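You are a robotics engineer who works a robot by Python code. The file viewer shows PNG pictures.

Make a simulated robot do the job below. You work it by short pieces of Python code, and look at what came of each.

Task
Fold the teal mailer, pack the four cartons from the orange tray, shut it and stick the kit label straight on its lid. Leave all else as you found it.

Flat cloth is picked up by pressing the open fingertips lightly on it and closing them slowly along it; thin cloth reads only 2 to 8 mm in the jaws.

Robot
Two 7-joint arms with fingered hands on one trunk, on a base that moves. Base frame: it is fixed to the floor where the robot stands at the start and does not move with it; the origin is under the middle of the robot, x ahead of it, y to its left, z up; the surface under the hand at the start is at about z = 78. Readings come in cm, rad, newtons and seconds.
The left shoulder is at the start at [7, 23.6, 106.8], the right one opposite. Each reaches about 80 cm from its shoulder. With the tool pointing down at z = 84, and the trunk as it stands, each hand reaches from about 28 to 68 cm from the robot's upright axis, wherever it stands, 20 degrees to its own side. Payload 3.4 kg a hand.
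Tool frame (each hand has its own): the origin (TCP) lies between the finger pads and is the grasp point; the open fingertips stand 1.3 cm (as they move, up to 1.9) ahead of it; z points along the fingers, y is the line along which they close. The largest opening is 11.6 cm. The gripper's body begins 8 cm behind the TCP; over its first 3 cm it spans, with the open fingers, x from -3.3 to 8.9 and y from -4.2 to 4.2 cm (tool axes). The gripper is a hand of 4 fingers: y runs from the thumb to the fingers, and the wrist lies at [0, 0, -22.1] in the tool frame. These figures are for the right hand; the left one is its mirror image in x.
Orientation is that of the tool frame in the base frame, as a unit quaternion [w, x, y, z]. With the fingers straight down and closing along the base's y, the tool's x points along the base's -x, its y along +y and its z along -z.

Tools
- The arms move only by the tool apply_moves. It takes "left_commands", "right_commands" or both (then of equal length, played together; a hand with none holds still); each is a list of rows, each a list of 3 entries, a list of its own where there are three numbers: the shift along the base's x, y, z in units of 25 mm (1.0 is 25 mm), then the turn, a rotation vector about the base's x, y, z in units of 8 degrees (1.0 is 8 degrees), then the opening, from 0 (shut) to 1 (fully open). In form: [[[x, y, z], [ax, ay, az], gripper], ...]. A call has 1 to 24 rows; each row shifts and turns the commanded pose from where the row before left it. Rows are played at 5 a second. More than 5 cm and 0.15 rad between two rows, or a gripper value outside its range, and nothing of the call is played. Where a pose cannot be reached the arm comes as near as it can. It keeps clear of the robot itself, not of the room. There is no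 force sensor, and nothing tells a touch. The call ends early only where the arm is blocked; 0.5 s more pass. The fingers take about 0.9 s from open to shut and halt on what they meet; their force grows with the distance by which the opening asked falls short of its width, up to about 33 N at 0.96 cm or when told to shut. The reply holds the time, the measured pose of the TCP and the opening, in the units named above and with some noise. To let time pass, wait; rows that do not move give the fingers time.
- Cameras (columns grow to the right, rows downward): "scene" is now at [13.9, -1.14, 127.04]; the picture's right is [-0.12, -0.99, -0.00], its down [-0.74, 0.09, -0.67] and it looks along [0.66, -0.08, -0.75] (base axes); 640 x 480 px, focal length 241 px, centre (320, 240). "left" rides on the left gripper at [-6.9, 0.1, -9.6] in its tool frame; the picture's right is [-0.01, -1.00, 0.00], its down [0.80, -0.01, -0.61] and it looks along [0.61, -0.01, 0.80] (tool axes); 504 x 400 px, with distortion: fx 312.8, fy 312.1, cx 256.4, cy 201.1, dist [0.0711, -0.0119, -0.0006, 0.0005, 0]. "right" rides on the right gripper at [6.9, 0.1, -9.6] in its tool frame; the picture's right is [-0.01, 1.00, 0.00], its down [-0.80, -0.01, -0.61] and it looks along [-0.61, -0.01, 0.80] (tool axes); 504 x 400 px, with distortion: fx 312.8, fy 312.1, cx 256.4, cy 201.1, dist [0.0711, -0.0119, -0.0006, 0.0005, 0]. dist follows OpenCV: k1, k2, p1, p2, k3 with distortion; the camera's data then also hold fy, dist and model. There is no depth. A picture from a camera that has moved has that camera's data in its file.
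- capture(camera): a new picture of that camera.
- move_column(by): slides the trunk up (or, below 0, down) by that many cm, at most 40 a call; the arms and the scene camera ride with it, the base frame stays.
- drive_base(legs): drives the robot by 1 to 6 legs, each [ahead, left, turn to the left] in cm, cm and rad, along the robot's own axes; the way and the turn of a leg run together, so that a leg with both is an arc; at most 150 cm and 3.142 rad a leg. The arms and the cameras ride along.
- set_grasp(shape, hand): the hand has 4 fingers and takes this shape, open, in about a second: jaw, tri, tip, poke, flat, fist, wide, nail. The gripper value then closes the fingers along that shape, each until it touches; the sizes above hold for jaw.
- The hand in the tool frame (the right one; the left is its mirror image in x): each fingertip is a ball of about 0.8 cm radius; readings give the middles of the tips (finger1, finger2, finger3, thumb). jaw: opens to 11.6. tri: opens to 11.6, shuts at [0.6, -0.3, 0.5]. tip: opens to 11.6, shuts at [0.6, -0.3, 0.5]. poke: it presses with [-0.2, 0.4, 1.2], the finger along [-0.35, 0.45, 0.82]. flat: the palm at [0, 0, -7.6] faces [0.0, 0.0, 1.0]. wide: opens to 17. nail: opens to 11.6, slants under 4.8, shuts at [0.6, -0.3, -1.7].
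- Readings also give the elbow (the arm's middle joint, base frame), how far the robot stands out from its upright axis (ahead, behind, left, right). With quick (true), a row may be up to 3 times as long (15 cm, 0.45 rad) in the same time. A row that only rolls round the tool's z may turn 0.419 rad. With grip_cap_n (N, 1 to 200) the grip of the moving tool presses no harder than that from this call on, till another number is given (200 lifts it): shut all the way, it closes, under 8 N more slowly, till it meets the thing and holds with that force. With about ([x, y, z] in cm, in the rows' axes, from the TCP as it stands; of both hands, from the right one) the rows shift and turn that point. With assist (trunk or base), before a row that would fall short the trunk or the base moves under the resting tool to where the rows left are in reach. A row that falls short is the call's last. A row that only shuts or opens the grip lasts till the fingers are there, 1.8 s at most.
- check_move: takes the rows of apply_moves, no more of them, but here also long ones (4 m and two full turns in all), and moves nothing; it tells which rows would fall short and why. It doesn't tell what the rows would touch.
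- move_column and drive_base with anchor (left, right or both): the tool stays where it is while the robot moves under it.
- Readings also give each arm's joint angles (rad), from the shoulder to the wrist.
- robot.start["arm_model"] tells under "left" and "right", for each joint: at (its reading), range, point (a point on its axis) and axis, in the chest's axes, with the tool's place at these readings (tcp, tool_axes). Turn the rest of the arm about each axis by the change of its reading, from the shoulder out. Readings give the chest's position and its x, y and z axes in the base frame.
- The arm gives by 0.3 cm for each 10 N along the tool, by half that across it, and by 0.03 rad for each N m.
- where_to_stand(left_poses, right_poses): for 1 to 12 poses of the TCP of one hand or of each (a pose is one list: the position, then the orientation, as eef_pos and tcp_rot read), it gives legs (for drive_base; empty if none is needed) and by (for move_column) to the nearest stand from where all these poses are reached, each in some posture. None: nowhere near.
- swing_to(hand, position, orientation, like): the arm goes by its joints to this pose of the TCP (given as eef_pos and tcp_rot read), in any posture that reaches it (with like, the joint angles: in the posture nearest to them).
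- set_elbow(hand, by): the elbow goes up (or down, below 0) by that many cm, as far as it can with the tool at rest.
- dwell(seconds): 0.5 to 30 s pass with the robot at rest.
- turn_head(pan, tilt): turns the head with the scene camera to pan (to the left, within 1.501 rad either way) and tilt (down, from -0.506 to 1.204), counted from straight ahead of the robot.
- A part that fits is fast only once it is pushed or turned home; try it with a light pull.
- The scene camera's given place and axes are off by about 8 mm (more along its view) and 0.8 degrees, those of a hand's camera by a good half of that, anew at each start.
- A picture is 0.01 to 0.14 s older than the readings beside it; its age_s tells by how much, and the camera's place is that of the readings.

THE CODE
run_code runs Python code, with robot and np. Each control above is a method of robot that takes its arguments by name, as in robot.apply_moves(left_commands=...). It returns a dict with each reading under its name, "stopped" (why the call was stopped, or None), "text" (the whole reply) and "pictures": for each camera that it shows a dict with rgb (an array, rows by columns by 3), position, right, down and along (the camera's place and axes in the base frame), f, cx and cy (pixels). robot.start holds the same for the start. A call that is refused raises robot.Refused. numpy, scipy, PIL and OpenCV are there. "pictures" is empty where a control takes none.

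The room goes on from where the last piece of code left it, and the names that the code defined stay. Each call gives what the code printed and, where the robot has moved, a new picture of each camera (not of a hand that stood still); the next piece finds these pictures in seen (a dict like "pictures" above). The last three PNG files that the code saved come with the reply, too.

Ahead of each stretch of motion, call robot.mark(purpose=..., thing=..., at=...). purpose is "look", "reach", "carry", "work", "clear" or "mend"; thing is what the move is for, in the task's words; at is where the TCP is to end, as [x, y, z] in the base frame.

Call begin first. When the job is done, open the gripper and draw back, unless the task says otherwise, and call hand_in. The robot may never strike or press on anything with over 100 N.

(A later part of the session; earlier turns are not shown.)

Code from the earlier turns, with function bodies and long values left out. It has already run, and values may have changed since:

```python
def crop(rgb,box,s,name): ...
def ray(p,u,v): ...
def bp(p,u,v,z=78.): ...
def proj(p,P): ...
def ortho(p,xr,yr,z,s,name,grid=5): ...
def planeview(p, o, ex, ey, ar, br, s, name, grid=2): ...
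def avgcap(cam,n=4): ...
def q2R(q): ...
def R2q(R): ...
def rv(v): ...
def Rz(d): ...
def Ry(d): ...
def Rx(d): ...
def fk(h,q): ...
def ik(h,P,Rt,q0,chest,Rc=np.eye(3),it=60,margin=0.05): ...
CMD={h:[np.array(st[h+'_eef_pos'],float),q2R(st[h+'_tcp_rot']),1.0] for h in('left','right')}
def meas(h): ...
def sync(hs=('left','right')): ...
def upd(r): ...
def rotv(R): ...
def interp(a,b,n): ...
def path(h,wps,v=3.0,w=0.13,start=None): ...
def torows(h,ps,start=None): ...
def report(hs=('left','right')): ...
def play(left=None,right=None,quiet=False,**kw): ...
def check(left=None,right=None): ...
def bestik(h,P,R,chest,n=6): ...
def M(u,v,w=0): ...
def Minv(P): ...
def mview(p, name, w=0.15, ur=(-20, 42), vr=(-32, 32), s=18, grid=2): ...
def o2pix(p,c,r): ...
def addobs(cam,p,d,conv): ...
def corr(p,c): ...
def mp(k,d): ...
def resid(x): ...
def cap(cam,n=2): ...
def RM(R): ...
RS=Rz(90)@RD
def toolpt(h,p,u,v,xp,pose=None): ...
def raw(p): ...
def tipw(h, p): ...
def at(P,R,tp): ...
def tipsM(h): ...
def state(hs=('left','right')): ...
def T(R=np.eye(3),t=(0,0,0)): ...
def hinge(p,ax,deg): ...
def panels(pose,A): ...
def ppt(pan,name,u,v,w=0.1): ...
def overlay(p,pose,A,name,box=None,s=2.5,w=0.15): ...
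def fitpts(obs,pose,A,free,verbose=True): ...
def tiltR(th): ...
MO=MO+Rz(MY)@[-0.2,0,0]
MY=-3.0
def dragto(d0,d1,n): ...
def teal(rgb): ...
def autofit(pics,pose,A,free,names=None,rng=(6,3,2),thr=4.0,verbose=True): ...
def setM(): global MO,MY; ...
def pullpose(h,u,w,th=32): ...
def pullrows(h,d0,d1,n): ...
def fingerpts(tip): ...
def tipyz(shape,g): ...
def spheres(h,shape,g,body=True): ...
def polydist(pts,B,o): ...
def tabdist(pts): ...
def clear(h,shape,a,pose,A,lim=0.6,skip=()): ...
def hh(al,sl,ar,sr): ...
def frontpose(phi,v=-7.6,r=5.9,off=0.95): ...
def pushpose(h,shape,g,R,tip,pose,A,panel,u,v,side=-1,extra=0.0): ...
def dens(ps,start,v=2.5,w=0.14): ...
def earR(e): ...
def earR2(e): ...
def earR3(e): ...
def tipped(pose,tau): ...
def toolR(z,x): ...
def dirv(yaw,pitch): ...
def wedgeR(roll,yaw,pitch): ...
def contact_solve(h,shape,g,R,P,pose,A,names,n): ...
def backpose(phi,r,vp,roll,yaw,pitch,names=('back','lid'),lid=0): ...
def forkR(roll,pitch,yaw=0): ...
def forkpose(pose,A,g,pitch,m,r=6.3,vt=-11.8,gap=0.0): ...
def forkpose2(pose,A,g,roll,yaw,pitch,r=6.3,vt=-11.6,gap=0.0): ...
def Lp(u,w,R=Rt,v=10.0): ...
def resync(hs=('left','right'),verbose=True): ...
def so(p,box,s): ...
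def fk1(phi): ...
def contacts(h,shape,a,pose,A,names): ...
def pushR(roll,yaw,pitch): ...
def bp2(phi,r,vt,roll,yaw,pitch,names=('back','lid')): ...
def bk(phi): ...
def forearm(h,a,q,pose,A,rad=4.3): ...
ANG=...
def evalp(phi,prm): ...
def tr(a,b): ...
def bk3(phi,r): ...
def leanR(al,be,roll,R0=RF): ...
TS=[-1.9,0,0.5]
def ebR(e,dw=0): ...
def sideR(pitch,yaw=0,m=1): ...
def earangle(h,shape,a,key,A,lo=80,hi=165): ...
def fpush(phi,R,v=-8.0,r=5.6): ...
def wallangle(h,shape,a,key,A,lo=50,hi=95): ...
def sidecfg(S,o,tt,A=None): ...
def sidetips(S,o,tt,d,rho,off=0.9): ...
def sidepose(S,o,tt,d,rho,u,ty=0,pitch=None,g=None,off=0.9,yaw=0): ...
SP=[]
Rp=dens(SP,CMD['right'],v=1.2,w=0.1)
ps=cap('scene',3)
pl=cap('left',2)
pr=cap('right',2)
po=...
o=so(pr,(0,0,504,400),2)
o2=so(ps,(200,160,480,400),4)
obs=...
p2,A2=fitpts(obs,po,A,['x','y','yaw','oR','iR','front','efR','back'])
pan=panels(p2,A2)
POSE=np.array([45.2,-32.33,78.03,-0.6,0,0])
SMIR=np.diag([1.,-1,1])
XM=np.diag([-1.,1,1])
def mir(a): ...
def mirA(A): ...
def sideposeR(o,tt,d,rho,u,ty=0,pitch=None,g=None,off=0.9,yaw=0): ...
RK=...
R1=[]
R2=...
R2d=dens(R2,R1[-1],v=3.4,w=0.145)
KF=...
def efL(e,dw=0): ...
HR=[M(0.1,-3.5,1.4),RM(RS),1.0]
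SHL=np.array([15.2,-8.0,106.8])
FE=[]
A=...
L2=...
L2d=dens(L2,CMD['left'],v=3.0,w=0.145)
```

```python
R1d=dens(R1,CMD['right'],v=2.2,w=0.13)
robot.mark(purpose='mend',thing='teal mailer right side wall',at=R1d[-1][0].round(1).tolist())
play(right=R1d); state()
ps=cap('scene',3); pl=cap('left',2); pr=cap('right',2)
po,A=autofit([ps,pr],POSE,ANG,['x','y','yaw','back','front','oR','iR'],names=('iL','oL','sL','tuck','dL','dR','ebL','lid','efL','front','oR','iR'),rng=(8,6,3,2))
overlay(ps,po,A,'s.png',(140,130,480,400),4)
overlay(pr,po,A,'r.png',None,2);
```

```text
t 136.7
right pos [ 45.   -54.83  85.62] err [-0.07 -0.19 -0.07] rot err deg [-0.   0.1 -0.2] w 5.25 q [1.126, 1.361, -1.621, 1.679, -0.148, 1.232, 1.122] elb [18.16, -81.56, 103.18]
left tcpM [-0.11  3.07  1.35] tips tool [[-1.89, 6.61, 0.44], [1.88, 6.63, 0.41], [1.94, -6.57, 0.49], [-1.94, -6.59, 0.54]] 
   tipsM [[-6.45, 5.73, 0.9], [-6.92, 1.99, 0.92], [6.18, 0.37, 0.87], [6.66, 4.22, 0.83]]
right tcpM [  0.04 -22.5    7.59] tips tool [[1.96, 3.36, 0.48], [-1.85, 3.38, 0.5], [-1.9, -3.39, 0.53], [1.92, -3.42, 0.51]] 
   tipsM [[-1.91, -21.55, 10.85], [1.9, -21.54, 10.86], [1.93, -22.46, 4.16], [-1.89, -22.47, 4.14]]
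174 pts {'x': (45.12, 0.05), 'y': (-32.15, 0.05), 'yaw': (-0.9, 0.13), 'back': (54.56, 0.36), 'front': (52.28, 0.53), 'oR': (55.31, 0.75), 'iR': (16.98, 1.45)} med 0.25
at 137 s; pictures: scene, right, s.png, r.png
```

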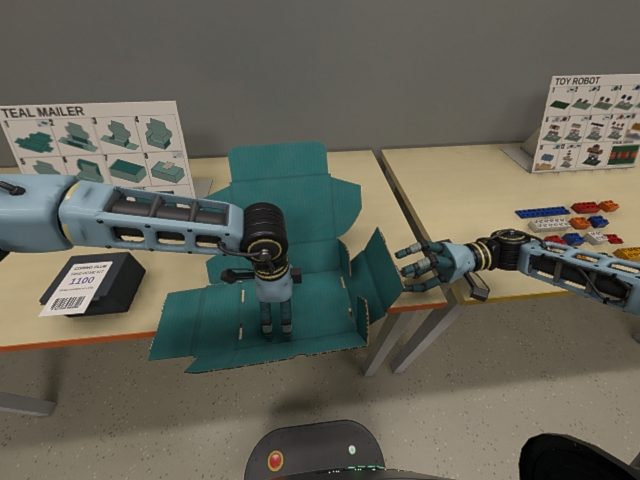

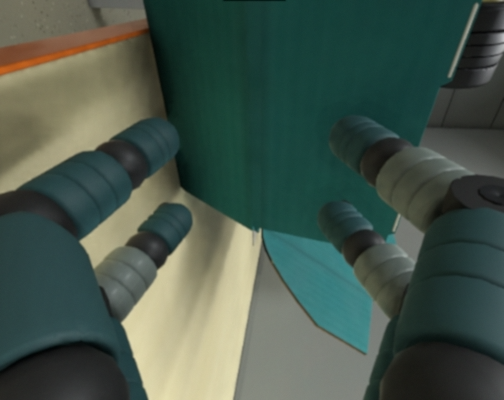

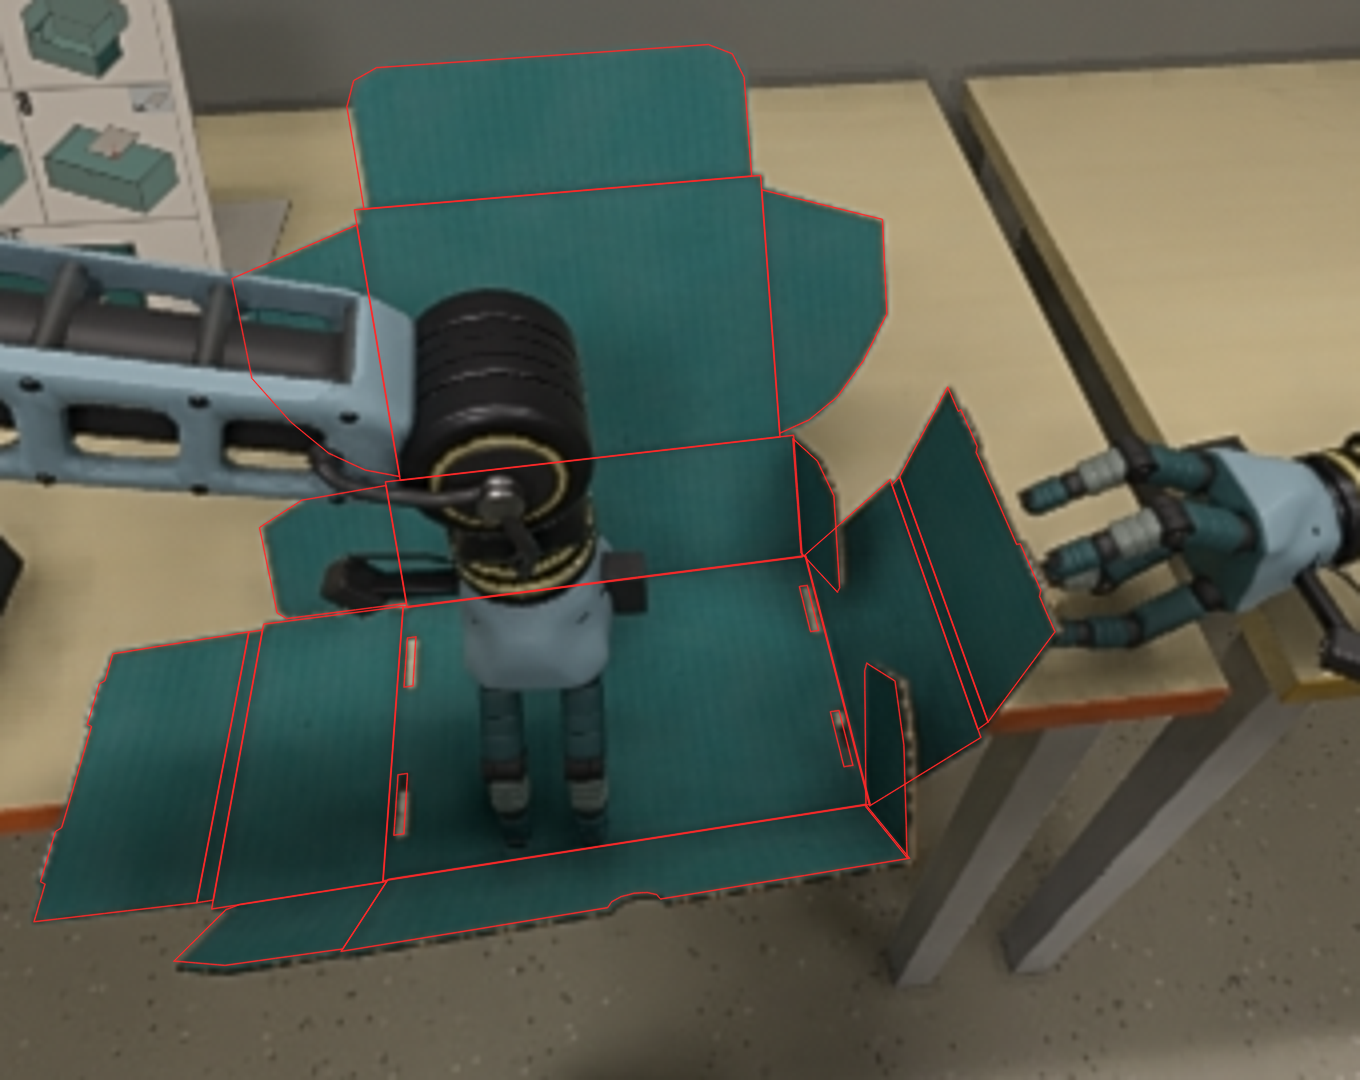

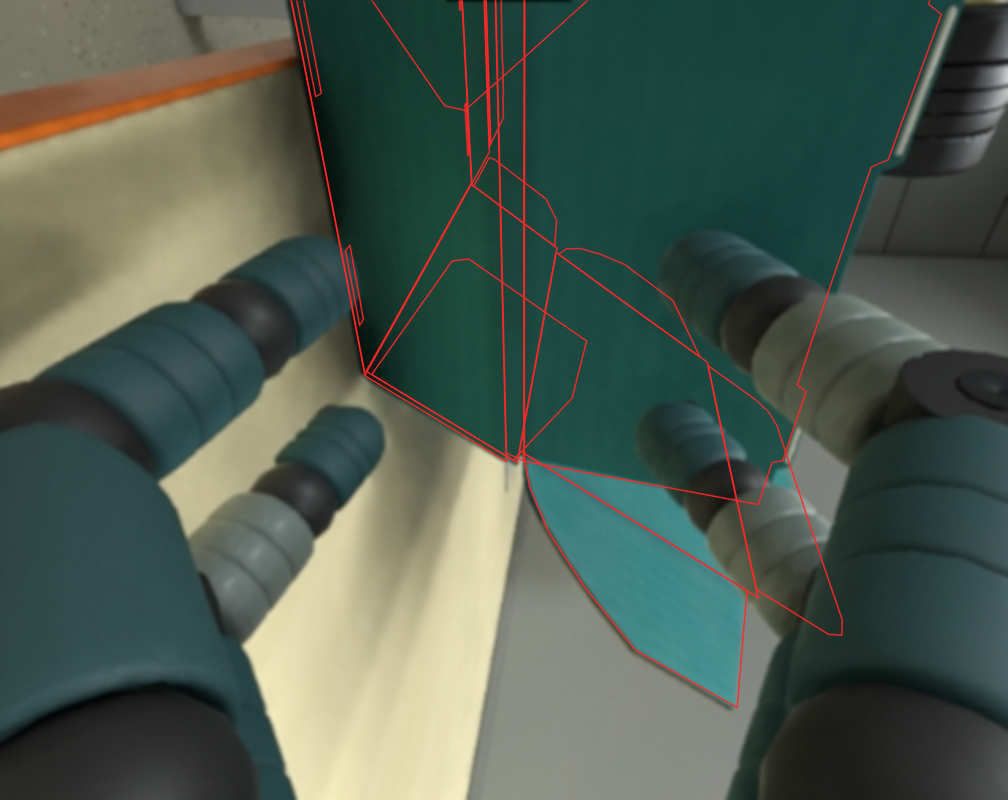

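```python
POSE=np.array([45.08,-32.18,78.03,-0.9,0,0]); setM()
ANG.update(front=51.5,back=54.5,efR=82,ebR=85,oR=55,sR=12,iR=12)
KF[0]=(-6,46,6.5,5.0,16,-25,165); KF[1]=(0,54,6.2,5.0,16,-24,165)
R2=[[M(0,-23.4,14),leanR(68,0,172),0.45],[M(0,-20.5,20.3),leanR(48,0,150),0.45],[M(0,-12.5,18.5),leanR(25,0,120),0.7],[M(0,-5.5,11.5),leanR(8,0,98),0.95],[M(0.1,-3.5,6),RM(RS),1.0],[M(0.1,-3.5,2.6),RM(RS),1.0]]
R2d=dens(R2,CMD['right'],v=3.4,w=0.145)
FE=[efL(e)[0] for e in[-6,0,4,15,28,40,53,65,78,90,103,115,128,140,152,163]]
L2=[[CMD['left'][0]+[0,0,1.5],CMD['left'][1],1.0],[M(-0.2,3.8,3.6),CMD['left'][1],0.95],mir([M(-2,-10,8.5),leanR(6,-7,112),0.5]),mir([M(-8,-15,11),leanR(12,-16,138),0.15]),mir([M(-14.6,-17,9.5),leanR(16,-25,160),0]),[FE[0][0]+M(-0.2,0,0.8)-MO,FE[0][1],0]]
L2d=dens(L2,CMD['left'],v=3.0,w=0.145); print(len(R2d),len(L2d))
for i,a in enumerate(R2d):
    b=L2d[min(i,len(L2d)-1)]
    print(Minv(a[0]).round(1),clear('right','jaw',a,POSE,ANG,1.2),'|',Minv(b[0]).round(1),clear('left','jaw',b,POSE,ANG,1.0),hh(b,'jaw',a,'jaw')[0])
n=max(len(R2d),len(L2d)); 
r=robot.check_move(left_commands=torows('left',L2d+[L2d[-1]]*(n-len(L2d))),right_commands=torows('right',R2d+[R2d[-1]]*(n-len(R2d)))); print(r['text'])
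```

```text
18 16
[  0.2 -22.9  10.8] {} | [-0.2  3.   1.8] {'base': (0.29, 'f++_0'), 'front': (0.42, 'f++_0'), 'back': (0.72, 'f--_0'), 'table': (0.48, 'f--_0')} 19.0
[ -0.  -23.4  14. ] {} | [-0.2  3.8  3.6] {} 19.9
[  0.  -22.7  15.6] {} | [-0.7  5.4  4.8] {} 20.6
[  0.  -21.9  17.2] {} | [-1.1  6.9  6. ] {} 21.4
[ -0.  -21.2  18.7] {} | [-1.6  8.4  7.3] {} 22.4
[ -0.  -20.5  20.3] {} | [-2.  10.   8.5] {} 23.5
[ -0.  -18.9  19.9] {} | [-3.5 11.2  9.1] {} 23.1
[ -0.  -17.3  19.6] {} | [-5.  12.5  9.8] {} 22.4
[  0.  -15.7  19.2] {'iR': (1.12, 'f+-_0')} | [-6.5 13.8 10.4] {} 21.5
[ -0.  -14.1  18.9] {'iR': (0.92, 'f+-_0')} | [-8. 15. 11.] {} 20.9
[ -0.  -12.5  18.5] {} | [-9.6 15.5 10.6] {} 19.9
[ -0.  -10.7  16.8] {} | [-11.3  16.   10.2] {} 18.8
[ 0. -9. 15.] {} | [-13.   16.5   9.9] {} 17.9
[ 0.  -7.2 13.2] {} | [-14.6  17.    9.5] {} 17.4
[-0.  -5.5 11.5] {} | [-15.4  17.1   7. ] {'efL': (0.77, 'f+-_1')} 16.3
[ 0.  -4.5  8.8] {} | [-16.3  17.1   4.4] {'efL': (0.91, 'f++_3')} 16.0
[ 0.1 -3.5  6. ] {} | [-16.3  17.1   4.4] {'efL': (0.91, 'f++_3')} 15.5
[ 0.1 -3.5  2.6] {'base': (1.09, 'f++_0'), 'back': (1.08, 'f+-_0')} | [-16.3  17.1   4.4] {'efL': (0.91, 'f++_3')} 15.7
every row is in reach
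left fingertips at the last pose, as now bent (base frame): [[26.2, -20.5, 84.9], [29.6, -21.6, 83.7], [31.4, -9.3, 79.0], [28.0, -8.2, 80.3]]
right fingertips at the last pose, as now bent (base frame): [[41.6, -37.7, 80.0], [41.7, -33.9, 80.0], [48.5, -34.0, 80.0], [48.4, -37.8, 80.0]]
at 137 s; pictures: scene
```

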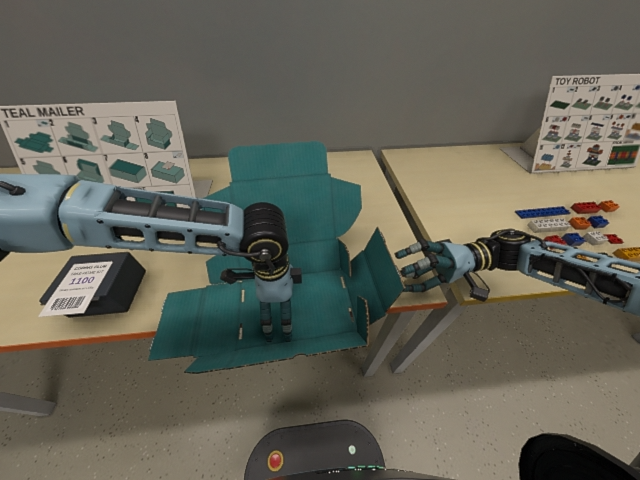

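```python
robot.mark(purpose='reach',thing='teal mailer base (right hand holds it) and left front ear',at=L2d[-1][0].round(1).tolist())
play(left=L2d,right=R2d); state()
ps=cap('scene',3); pl=cap('left',2); pr=cap('right',2)
po,A=autofit([ps,pl,pr],POSE,ANG,['x','y','yaw','back','front'],names=('iL','oL','sL','tuck','dL','dR','ebL','lid','efL','front','oR','iR'),rng=(8,6,3,2))
overlay(ps,po,A,'s.png',(140,130,480,400),4)
overlay(pr,po,A,'r.png',None,2);overlay(pl,po,A,'l.png',None,2);
```

```text
t 141.7
left pos [ 29.05 -14.63  82.27] err [-0.02  0.18 -0.17] rot err deg [ 0.2  0.4 -0.4] w 0.0 q [1.899, 1.367, -2.133, 2.51, -1.203, 1.306, 2.433] elb [24.94, 17.47, 107.81]
right pos [ 44.93 -35.89  80.73] err [-0.2  -0.21  0.1 ] rot err deg [ 0.1  0.1 -0.1] w 11.58 q [1.611, 0.421, -1.731, 1.916, -1.587, 1.421, 1.449] elb [37.74, -65.51, 107.35]
left tcpM [-16.3   17.3    4.24] tips tool [[-1.89, 0.67, 0.42], [1.84, 0.38, 0.39], [1.84, -0.49, 0.37], [-1.85, -0.27, 0.35]] 
   tipsM [[-18.27, 17.04, 4.77], [-14.85, 16.37, 3.39], [-14.74, 17.19, 3.1], [-18.08, 17.92, 4.49]]
right tcpM [-0.09 -3.71  2.7 ] tips tool [[1.83, 6.63, 0.51], [-1.89, 6.56, 0.4], [-1.93, -6.64, 0.53], [1.83, -6.62, 0.46]] 
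   tipsM [[-6.72, -5.53, 2.2], [-6.65, -1.81, 2.31], [6.55, -1.79, 2.16], [6.53, -5.55, 2.23]]
144 pts {'x': (45.04, 0.06), 'y': (-32.22, 0.06), 'yaw': (-1.14, 0.15), 'back': (53.58, 0.56), 'front': (54.71, 0.52)} med 0.27
at 142 s; pictures: scene, right, left, s.png, r.png, l.png
```

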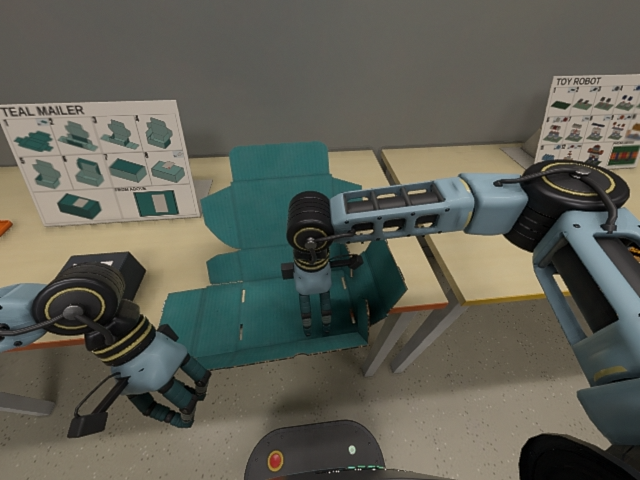

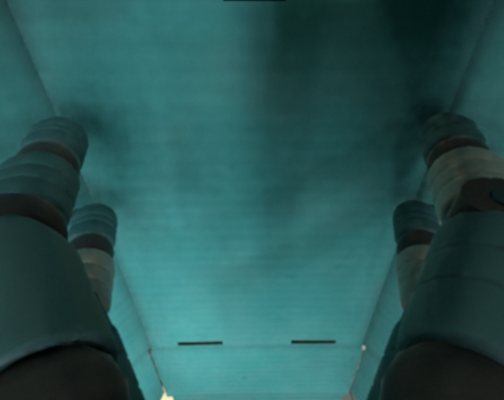

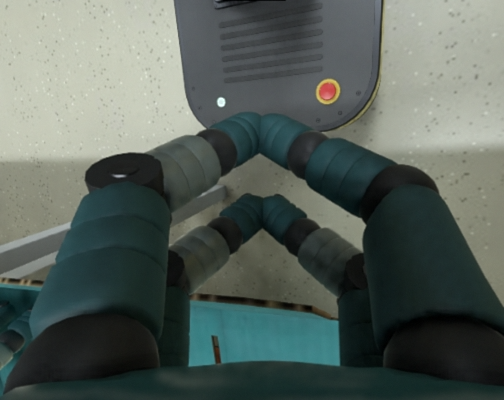

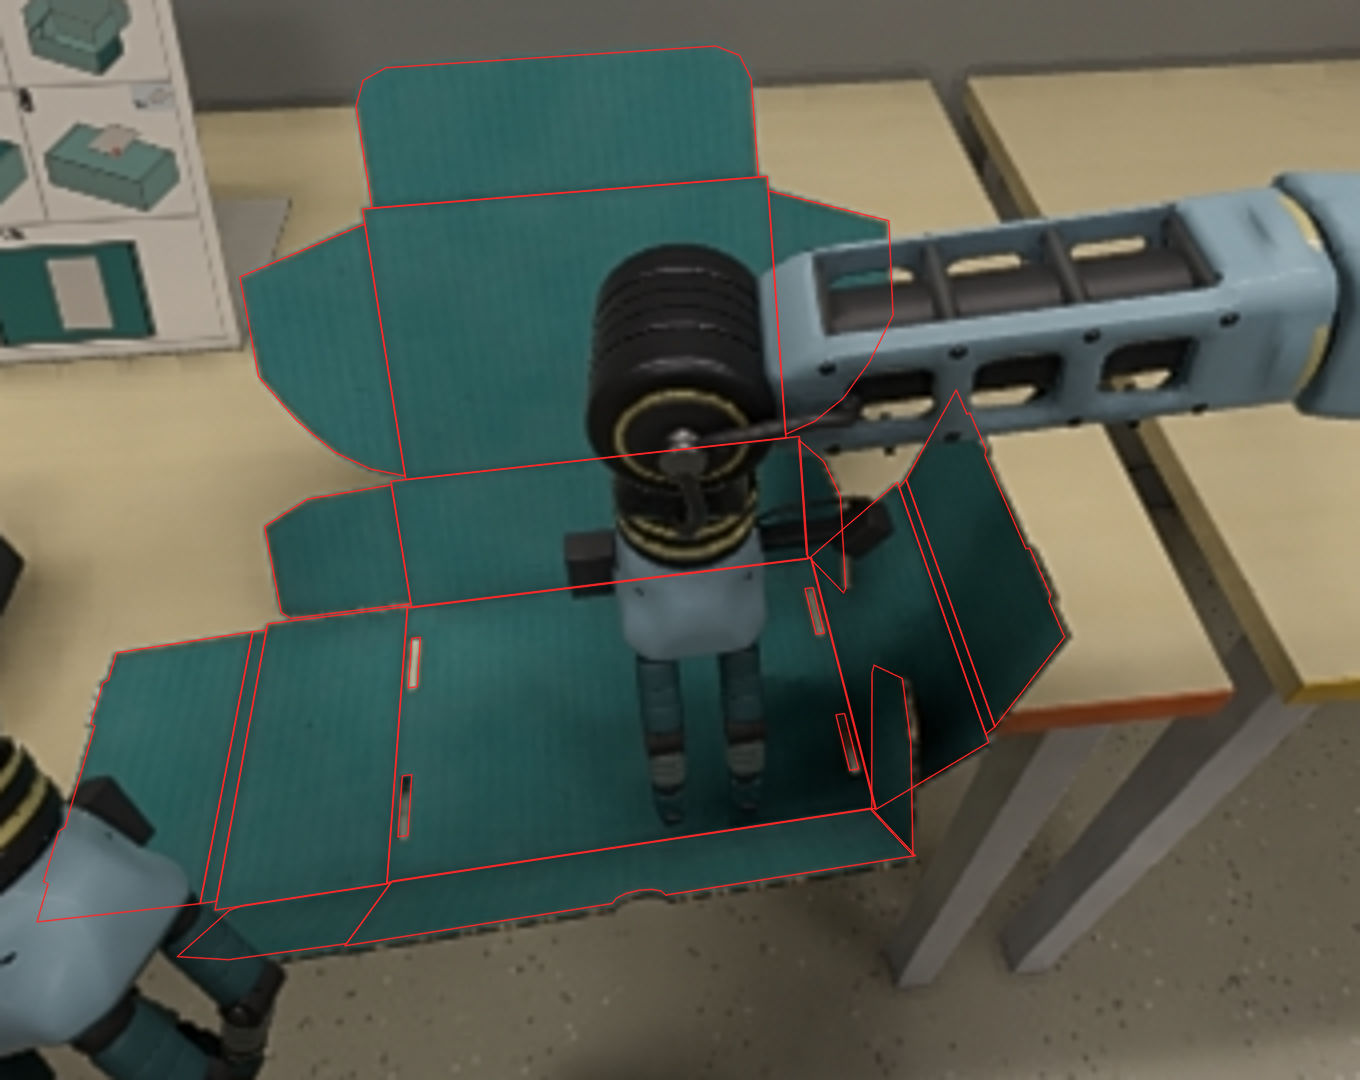

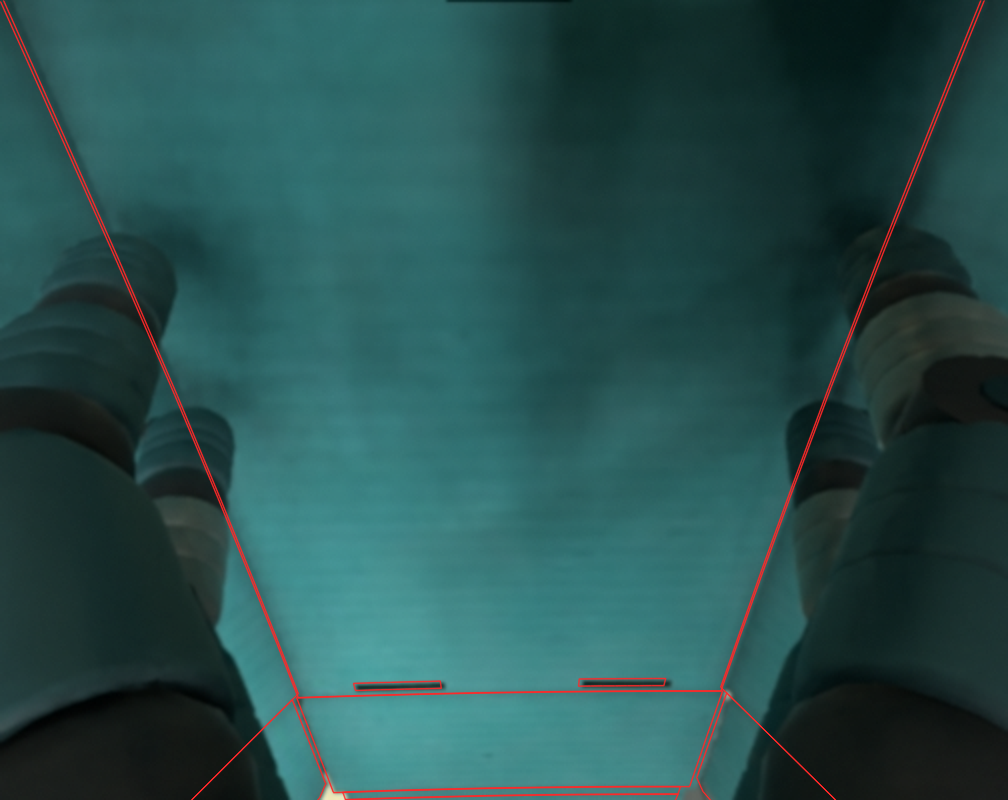

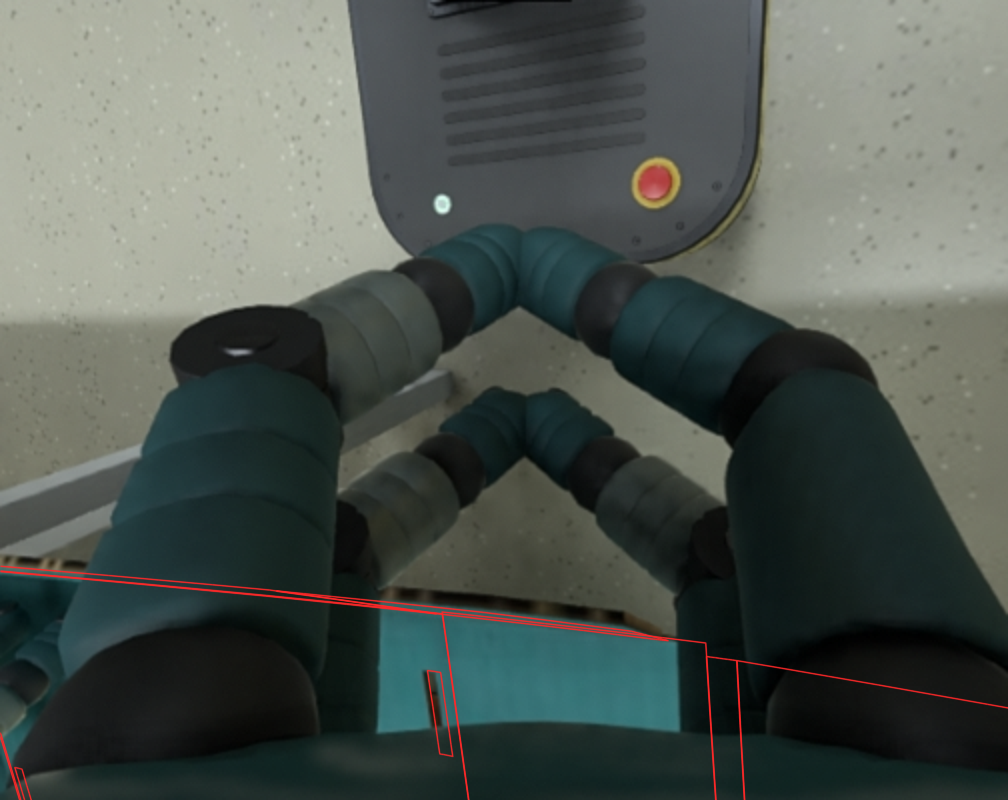

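```python
POSE=np.array([45.04,-32.2,78.03,-1.0,0,0]); setM()
FE=[efL(e)[0] for e in[-6,0,4,15,28,40,53,65,78,90,103,115,128,140,152,163]]
robot.mark(purpose='work',thing='teal mailer left front ear',at=FE[11][0].round(1).tolist())
Rb=path('right',[(M(0.2,-3.4,0.45),None,None,0.75)])
Lb=[CMD['left']]*3+dens(FE[1:12],CMD['left'],v=2.0,w=0.145)
play(left=Lb,right=Rb); state()
ps=cap('scene',3); pl=cap('left',2); pr=cap('right',2)
A=efL(115)[1]
overlay(ps,POSE,A,'s.png',(140,160,420,400),4)
overlay(pl,POSE,A,'l.png',None,2);
```

```text
t 147.1
left pos [ 42.93 -20.02  81.25] err [-0.14 -0.01  0.03] rot err deg [ 0.4 -0.2 -0.2] w 0.0 q [1.852, 1.007, -2.021, 2.218, -1.37, 1.094, 0.81] elb [32.96, 12.73, 110.31]
right pos [ 44.99 -35.76  79.37] err [-0.19 -0.16  0.89] rot err deg [ 0.2 -0.  -0.1] w 11.54 q [1.587, 0.41, -1.747, 1.897, -1.613, 1.401, 1.443] elb [37.67, -64.99, 106.63]
left tcpM [-2.32 12.14  3.22] tips tool [[-1.89, 0.67, 0.42], [1.84, 0.38, 0.39], [1.84, -0.49, 0.37], [-1.85, -0.27, 0.35]] 
   tipsM [[-2.4, 13.96, 2.28], [-3.3, 10.5, 3.38], [-2.48, 10.22, 3.39], [-1.52, 13.63, 2.35]]
right tcpM [ 0.01 -3.56  1.34] tips tool [[1.89, 6.68, 0.47], [-1.89, 6.56, 0.4], [-1.93, -6.64, 0.53], [1.93, -6.68, 0.42]] 
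   tipsM [[-6.67, -5.45, 0.86], [-6.55, -1.67, 0.95], [6.65, -1.63, 0.82], [6.69, -5.49, 0.91]]
at 147 s; pictures: scene, right, left, s.png, l.png
```

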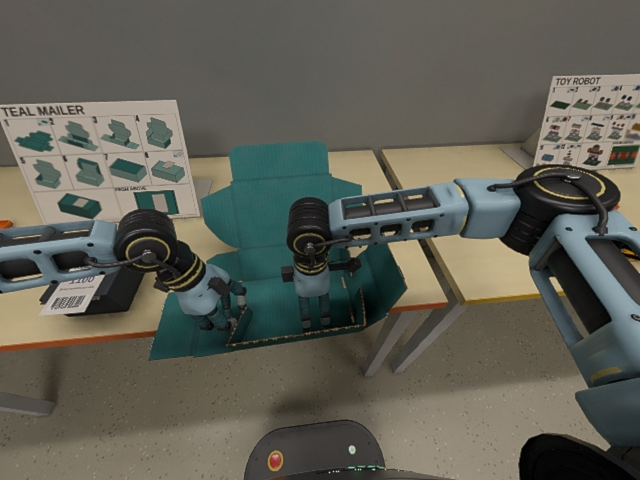

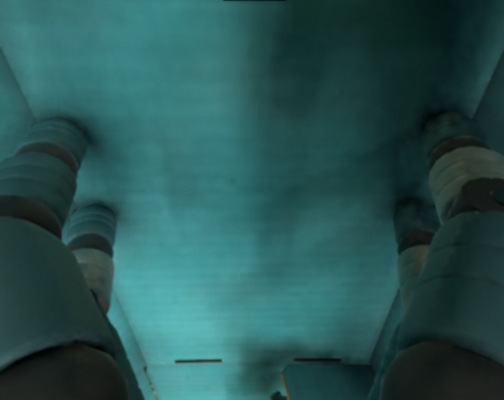

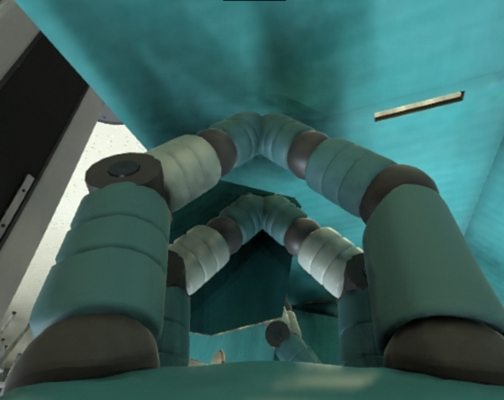

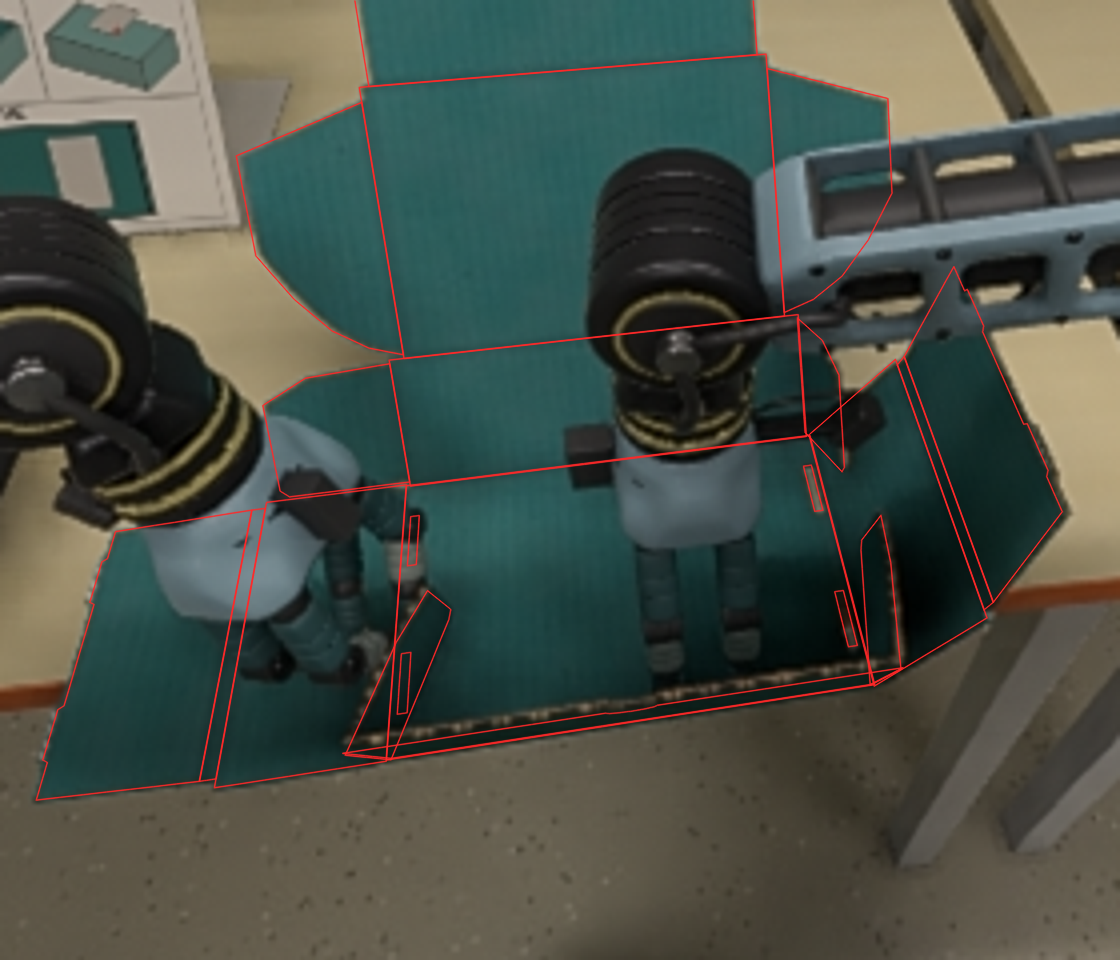

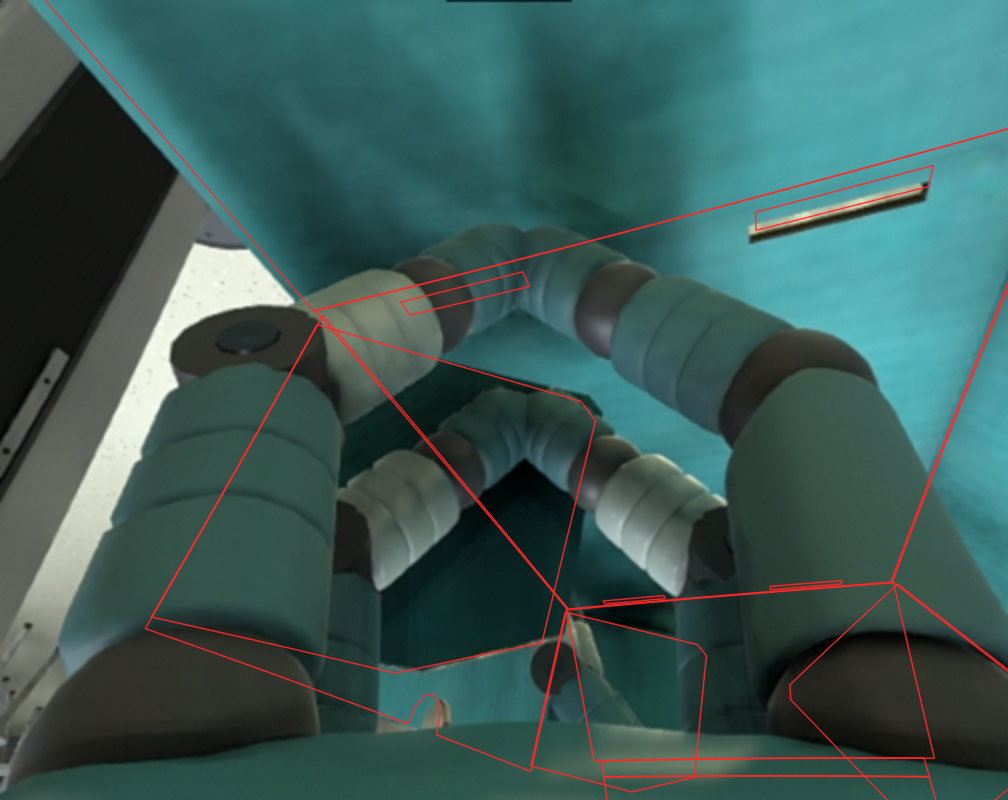

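```python
robot.mark(purpose='work',thing='teal mailer left front ear',at=FE[-1][0].round(1).tolist())
play(left=dens(FE[12:],CMD['left'],v=2.0,w=0.145)); state(('left',))
ps=cap('scene',3); pl=cap('left',2); pr=cap('right',2)
A=efL(163)[1]
overlay(ps,POSE,A,'s.png',(140,160,420,400),4)
overlay(pl,POSE,A,'l.png',None,2)
ANG.update(efL=83,front=70,back=53.6)
KB=np.array([#e wall r d al be roll
 (-6,47,7.0,5.2,54,-14,4),(0,55,6.6,5.2,54,-13,4),(4,66,6.0,5.2,55,-12,4),(18,73,5.3,5.4,54,-7,12),(45,77,4.5,5.7,47,0,34),(70,77,3.3,5.7,35,5,62),(90,75,2.4,5.7,26,6,86),(115,73,1.7,5.7,19,7,112),(140,71,1.2,5.7,12,7,138),(163,69,1.1,5.7,7,6,158)])
def ebL(e,dw=0):
    k=[np.interp(e,KB[:,0],KB[:,j]) for j in range(1,7)]; A=dict(ANG,back=k[0]+dw,ebL=e)
    R=leanR(*k[3:]); return mir(pushpose('right','jaw',0,R,TS,POSE,mirA(A),'ebR',7.72+k[1],-11.82-k[2])),A
BE=[]
for e in[-6,0,4,18,32,45,58,70,80,90,103,115,128,140,152,163]:
    a,A=ebL(e); BE.append(a); A2=dict(A,back=A['back']+7)
    print(e,Minv(a[0]).round(1),contacts('left','jaw',a,POSE,A,['ebL']),clear('left','jaw',a,POSE,A,1.0,skip=('ebL',)),clear('left','jaw',a,POSE,A2,0.5,skip=('ebL',)),hh(a,'jaw',HR,'jaw')[0],Minv(a[0]-22.1*a[1][:,2]).round(0))
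```

```text
t 149.2
left pos [ 41.29 -24.59  80.25] err [-0.06 -0.01 -0.01] rot err deg [ 0.1 -0.5  0.1] w 0.0 q [1.82, 0.702, -1.972, 2.171, -1.431, 1.178, 0.323] elb [38.55, 6.08, 111.13]
left tcpM [-3.88  7.54  2.22] tips tool [[-1.89, 0.67, 0.42], [1.84, 0.38, 0.39], [1.84, -0.49, 0.37], [-1.85, -0.27, 0.35]] 
   tipsM [[-2.54, 8.92, 1.52], [-5.73, 7.04, 2.06], [-5.34, 6.26, 2.12], [-2.15, 8.07, 1.64]]
-6 [15.5 17.4  3.9] [('ebL', 'f+-_0', [15.3, 16.5])] {'dL': (0.51, 'f+-_5')} {'dL': (0.35, 'f+-_5')} 17.9 [19. 35. 16.]
0 [14.3 17.5  4.6] [('ebL', 'f+-_0', [14.9, 16.6])] {'dL': (0.59, 'f+-_5')} {} 17.6 [17. 35. 17.]
4 [12.7 17.6  5.1] [('ebL', 'f+-_0', [14.4, 16.6])] {'dL': (0.77, 'f+-_5')} {} 17.2 [15. 36. 17.]
18 [10.4 17.9  5.1] [('ebL', 'f+-_0', [13.7, 16.8])] {} {} 16.9 [12. 36. 18.]
32 [ 8.7 17.9  5. ] [('ebL', 'f+-_0', [13.2, 16.9])] {} {} 16.5 [ 9. 35. 19.]
45 [ 7.1 17.6  4.8] [('ebL', 'f+-_0', [12.8, 17.0])] {} {} 15.7 [ 7. 34. 20.]
58 [ 5.7 17.1  4.4] [('ebL', 'f+-_0', [12.1, 16.9])] {} {} 14.8 [ 5. 32. 21.]
70 [ 4.5 16.4  4. ] [('ebL', 'f+-_0', [11.4, 16.8])] {} {} 14.0 [ 3. 29. 22.]
80 [ 3.7 15.6  3.7] [('ebL', 'f+-_0', [10.9, 16.8])] {} {} 13.4 [ 2. 27. 23.]
90 [ 3.  14.7  3.5] [('ebL', 'f+-_0', [10.4, 16.8])] {} {} 12.6 [ 1. 24. 23.]
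103 [ 2.5 13.4  3.4] [('ebL', 'f+-_0', [10.0, 16.8])] {'efL': (0.11, 'f++_5')} {'efL': (0.11, 'f++_5')} 10.8 [ 0. 22. 24.]
115 [ 2.2 12.1  3.2] [('ebL', 'f+-_0', [9.6, 16.8])] {'efL': (-0.18, 'f-+_4')} {'efL': (-0.18, 'f-+_4')} 8.7 [-0. 19. 24.]
128 [ 2.2 10.7  3. ] [('ebL', 'f+-_0', [9.3, 16.7])] {'base': (0.96, 'f--_0'), 'efL': (0.06, 'f-+_7'), 'oL': (0.91, 'f--_0')} {'efL': (0.06, 'f-+_7')} 6.5 [-0. 17. 24.]
140 [2.5 9.4 2.7] [('ebL', 'f+-_0', [9.0, 16.7])] {'base': (0.72, 'f--_0'), 'oL': (0.97, 'f--_0'), 'table': (0.91, 'f--_0')} {} 4.9 [-0. 14. 24.]
152 [3.1 8.3 2.5] [('ebL', 'f+-_0', [9.0, 16.7])] {'base': (0.63, 'f--_0'), 'table': (0.82, 'f--_0')} {} 3.9 [ 1. 12. 24.]
163 [3.9 7.4 2.3] [('ebL', 'f+-_0', [8.9, 16.7])] {'base': (0.45, 'f--_0'), 'table': (0.64, 'f--_0')} {'base': (0.45, 'f--_0')} 3.2 [ 2. 10. 24.]
at 149 s; pictures: scene, left, s.png, l.png
```

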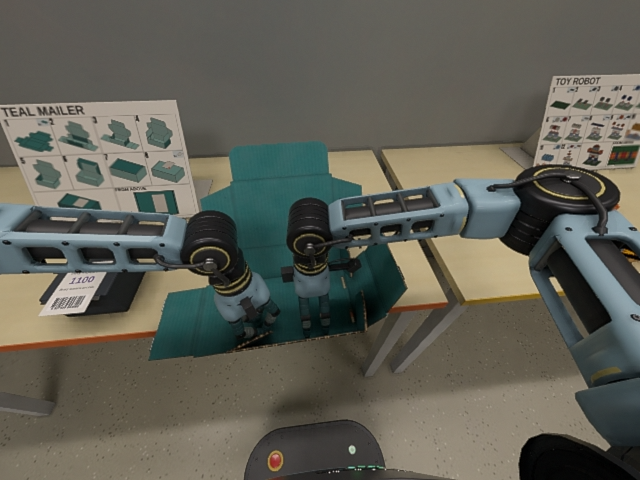

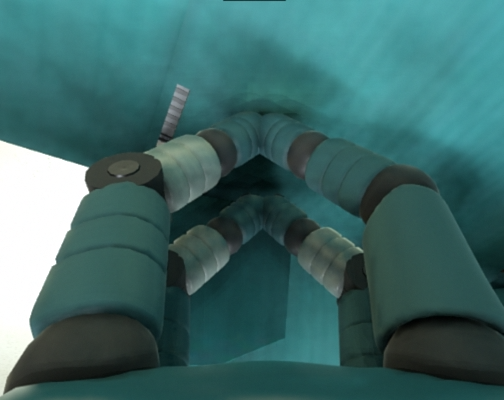

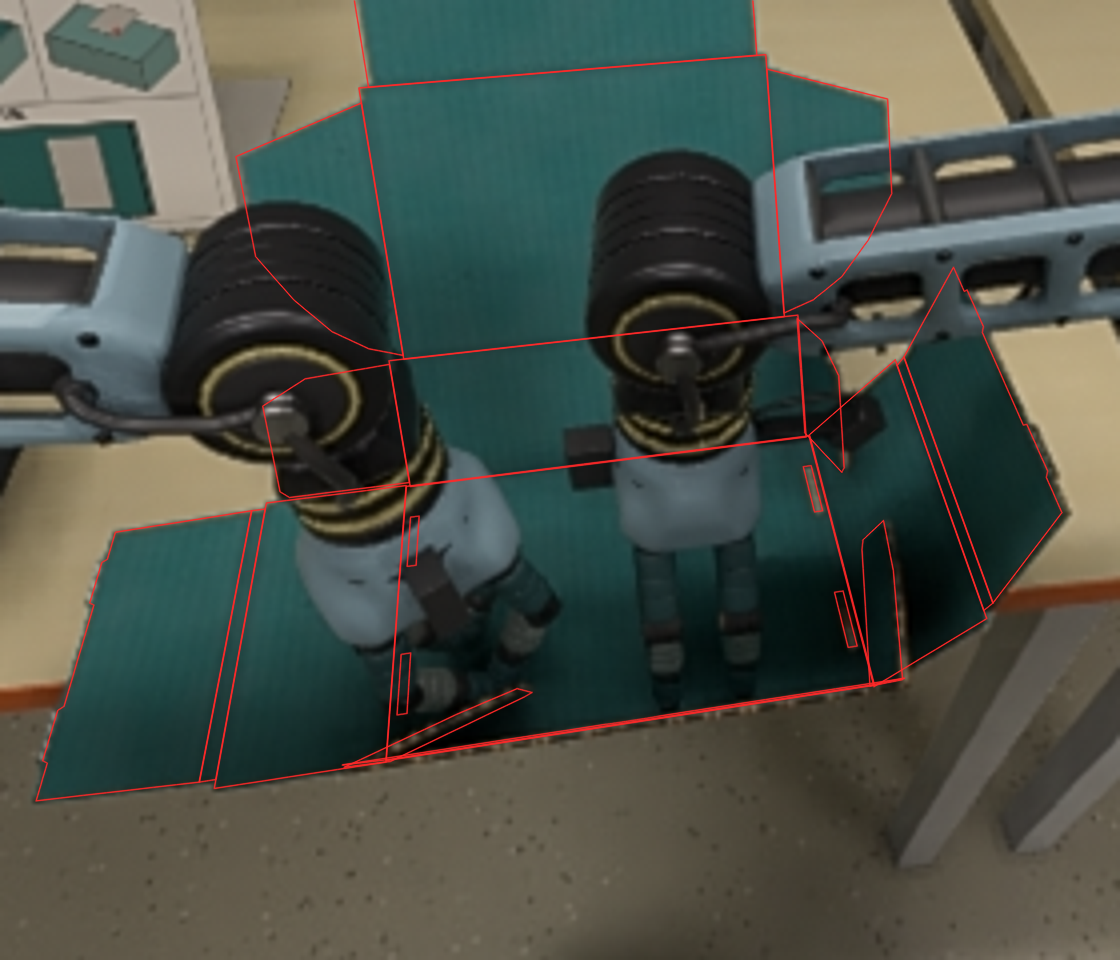

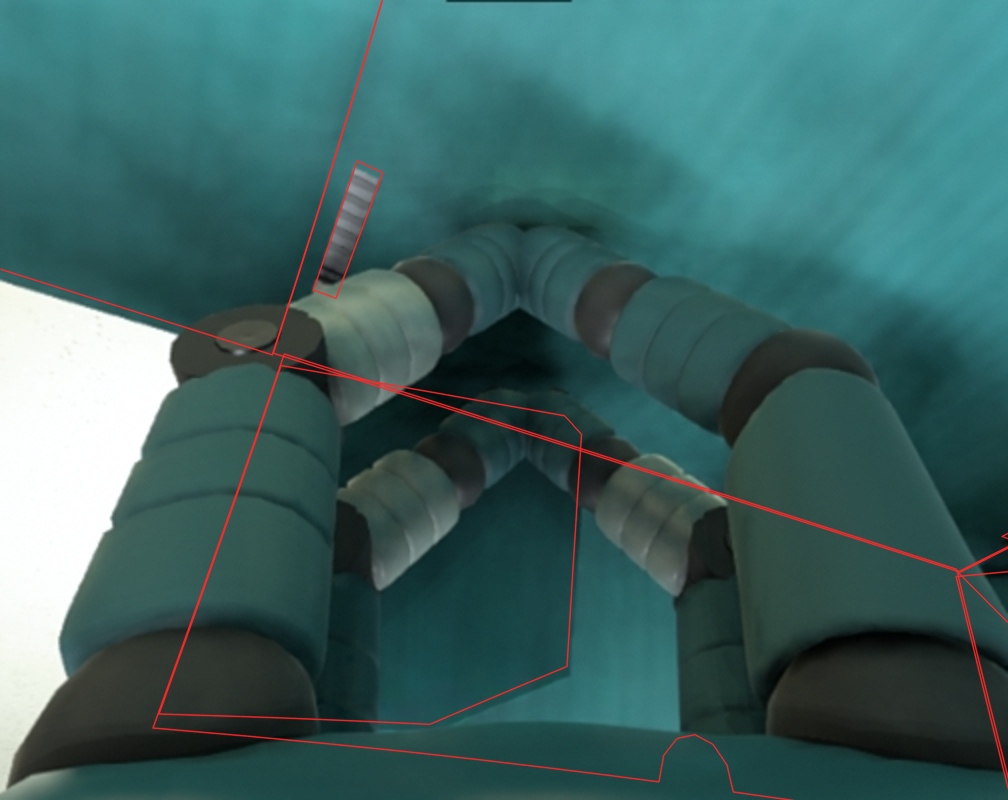

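```python
KB=np.array([#e wall r d al be roll
 (-6,47,7.0,5.3,55,-14,4),(0,55,6.6,5.3,55,-13,4),(4,66,6.0,5.3,55,-12,4),(18,73,5.3,5.4,54,-7,12),(45,77,4.5,5.6,47,0,34),(70,77,3.3,5.5,36,2,60),(90,75,2.4,5.3,28,0,82),(115,73,1.7,5.2,22,-2,106),(140,71,1.2,5.5,14,1,134),(163,69,1.1,5.7,7,4,158)])
BE=[]
for e in[-6,0,4,18,32,45,58,70,80,90,103,115,128,140,152,163]:
    a,A=ebL(e); BE.append(a)
    if e>60: print(e,Minv(a[0]).round(1),contacts('left','jaw',a,POSE,A,['ebL']),clear('left','jaw',a,POSE,A,1.0,skip=('ebL',)))
L3=[mir(a) for a in [[M(-2.3,-9.0,2.6),leanR(10,-6,26),0],[M(-1.2,-11.2,2.9),leanR(16,-7,26),0],[M(-0.2,-13.6,3.3),leanR(23,-8,24),0],[M(2.0,-17.5,5.0),leanR(32,-9,20),0],[M(6.5,-21.4,7.0),leanR(42,-11,14),0],[M(12.5,-22.4,6.6),leanR(52,-13,7),0],[M(15.6,-20.6,5.0),leanR(55,-14,4),0]]]+[BE[0]]
L3d=dens(L3,CMD['left'],v=2.8,w=0.145); A=dict(ANG,front=71)
for a in L3d: print(Minv(a[0]).round(1),earangle('left','jaw',a,'efL',A),clear('left','jaw',a,POSE,A,1.2,skip=('efL',)))
check(left=L3d+BE[1:])
```

```text
70 [ 4.7 16.3  3.9] [('ebL', 'f+-_0', [11.4, 16.6])] {}
80 [ 4.  15.5  3.6] [('ebL', 'f+-_0', [10.9, 16.5])] {}
90 [ 3.5 14.7  3.3] [('ebL', 'f+-_0', [10.4, 16.4])] {'oL': (0.96, 'f-+_0')}
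103 [ 3.  13.6  3.2] [('ebL', 'f+-_0', [9.9, 16.3])] {'oL': (0.89, 'f--_0')}
115 [ 2.8 12.5  3. ] [('ebL', 'f+-_0', [9.5, 16.2])] {'efL': (0.98, 'f-+_5'), 'oL': (0.78, 'f--_0'), 'table': (0.97, 'f--_0')}
128 [ 2.6 11.   3. ] [('ebL', 'f+-_0', [9.2, 16.4])] {'efL': (0.03, 'f-+_5'), 'oL': (0.85, 'f--_0')}
140 [2.7 9.7 2.8] [('ebL', 'f+-_0', [9.0, 16.5])] {'base': (0.8, 'f--_0'), 'oL': (0.9, 'f--_0'), 'table': (0.99, 'f--_0')}
152 [3.2 8.5 2.6] [('ebL', 'f+-_0', [8.9, 16.6])] {'base': (0.76, 'f--_0'), 'table': (0.95, 'f--_0')}
163 [3.9 7.4 2.3] [('ebL', 'f+-_0', [8.9, 16.7])] {'base': (0.57, 'f--_0'), 'table': (0.76, 'f--_0')}
[-2.3  9.   2.6] (np.float64(142.0), 'f+-_0') {'base': (0.69, 'f-+_0'), 'table': (0.88, 'f-+_0')}
[-1.2 11.2  2.9] (np.float64(119.0), 'f+-_0') {'base': (0.89, 'f-+_0'), 'oL': (0.82, 'f-+_0'), 'table': (1.01, 'f-+_0')}
[-0.2 13.6  3.3] (np.float64(96.0), 'f+-_1') {'oL': (1.06, 'f-+_0')}
[ 0.9 15.5  4.2] (80, None) {}
[ 2.  17.5  5. ] (80, None) {}
[ 3.5 18.8  5.7] (80, None) {}
[ 5.  20.1  6.3] (80, None) {}
[ 6.5 21.4  7. ] (80, None) {}
[ 8.5 21.7  6.9] (80, None) {}
[10.5 22.1  6.7] (80, None) {}
[12.5 22.4  6.6] (80, None) {}
[14.  21.5  5.8] (80, None) {}
[15.6 20.6  5. ] (80, None) {}
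[15.6 19.   4.4] (80, None) {}
[15.5 17.5  3.9] (80, None) {'dL': (0.49, 'f+-_5')}
left 30 rows: every row is in reach
left fingertips at the last pose, as now bent (base frame): [[47.1, -24.7, 79.8], [50.6, -26.0, 80.2], [51.0, -25.2, 80.1], [47.4, -23.8, 79.8]]
at 149 s; pictures: scene
```

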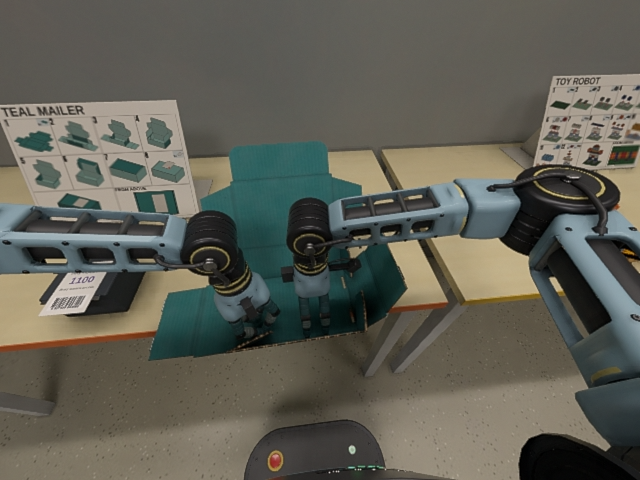

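```python
robot.mark(purpose='reach',thing='teal mailer left back ear',at=BE[0][0].round(1).tolist())
play(left=L3d)
ps=cap('scene',2)
po,A=autofit([ps],POSE,dict(ANG,front=71),['x','y','yaw','back'],names=('iL','oL','sL','tuck','dL','dR','lid','oR','iR'),rng=(6,3,2))
overlay(ps,po,A,'s.png',(100,130,420,400),4);
```

```text
t 153.0
left pos [ 60.7  -15.04  81.95] err [-0.15 -0.04  0.04] rot err deg [-0.1 -0.1  0.3] w 0.0 q [1.44, 0.88, -1.77, 1.159, -0.494, 1.267, -1.384] elb [35.72, 9.96, 103.27]
101 pts {'x': (45.0, 0.08), 'y': (-32.21, 0.08), 'yaw': (-1.12, 0.22), 'back': (53.67, 0.75)} med 0.27
at 153 s; pictures: scene, left, s.png
```

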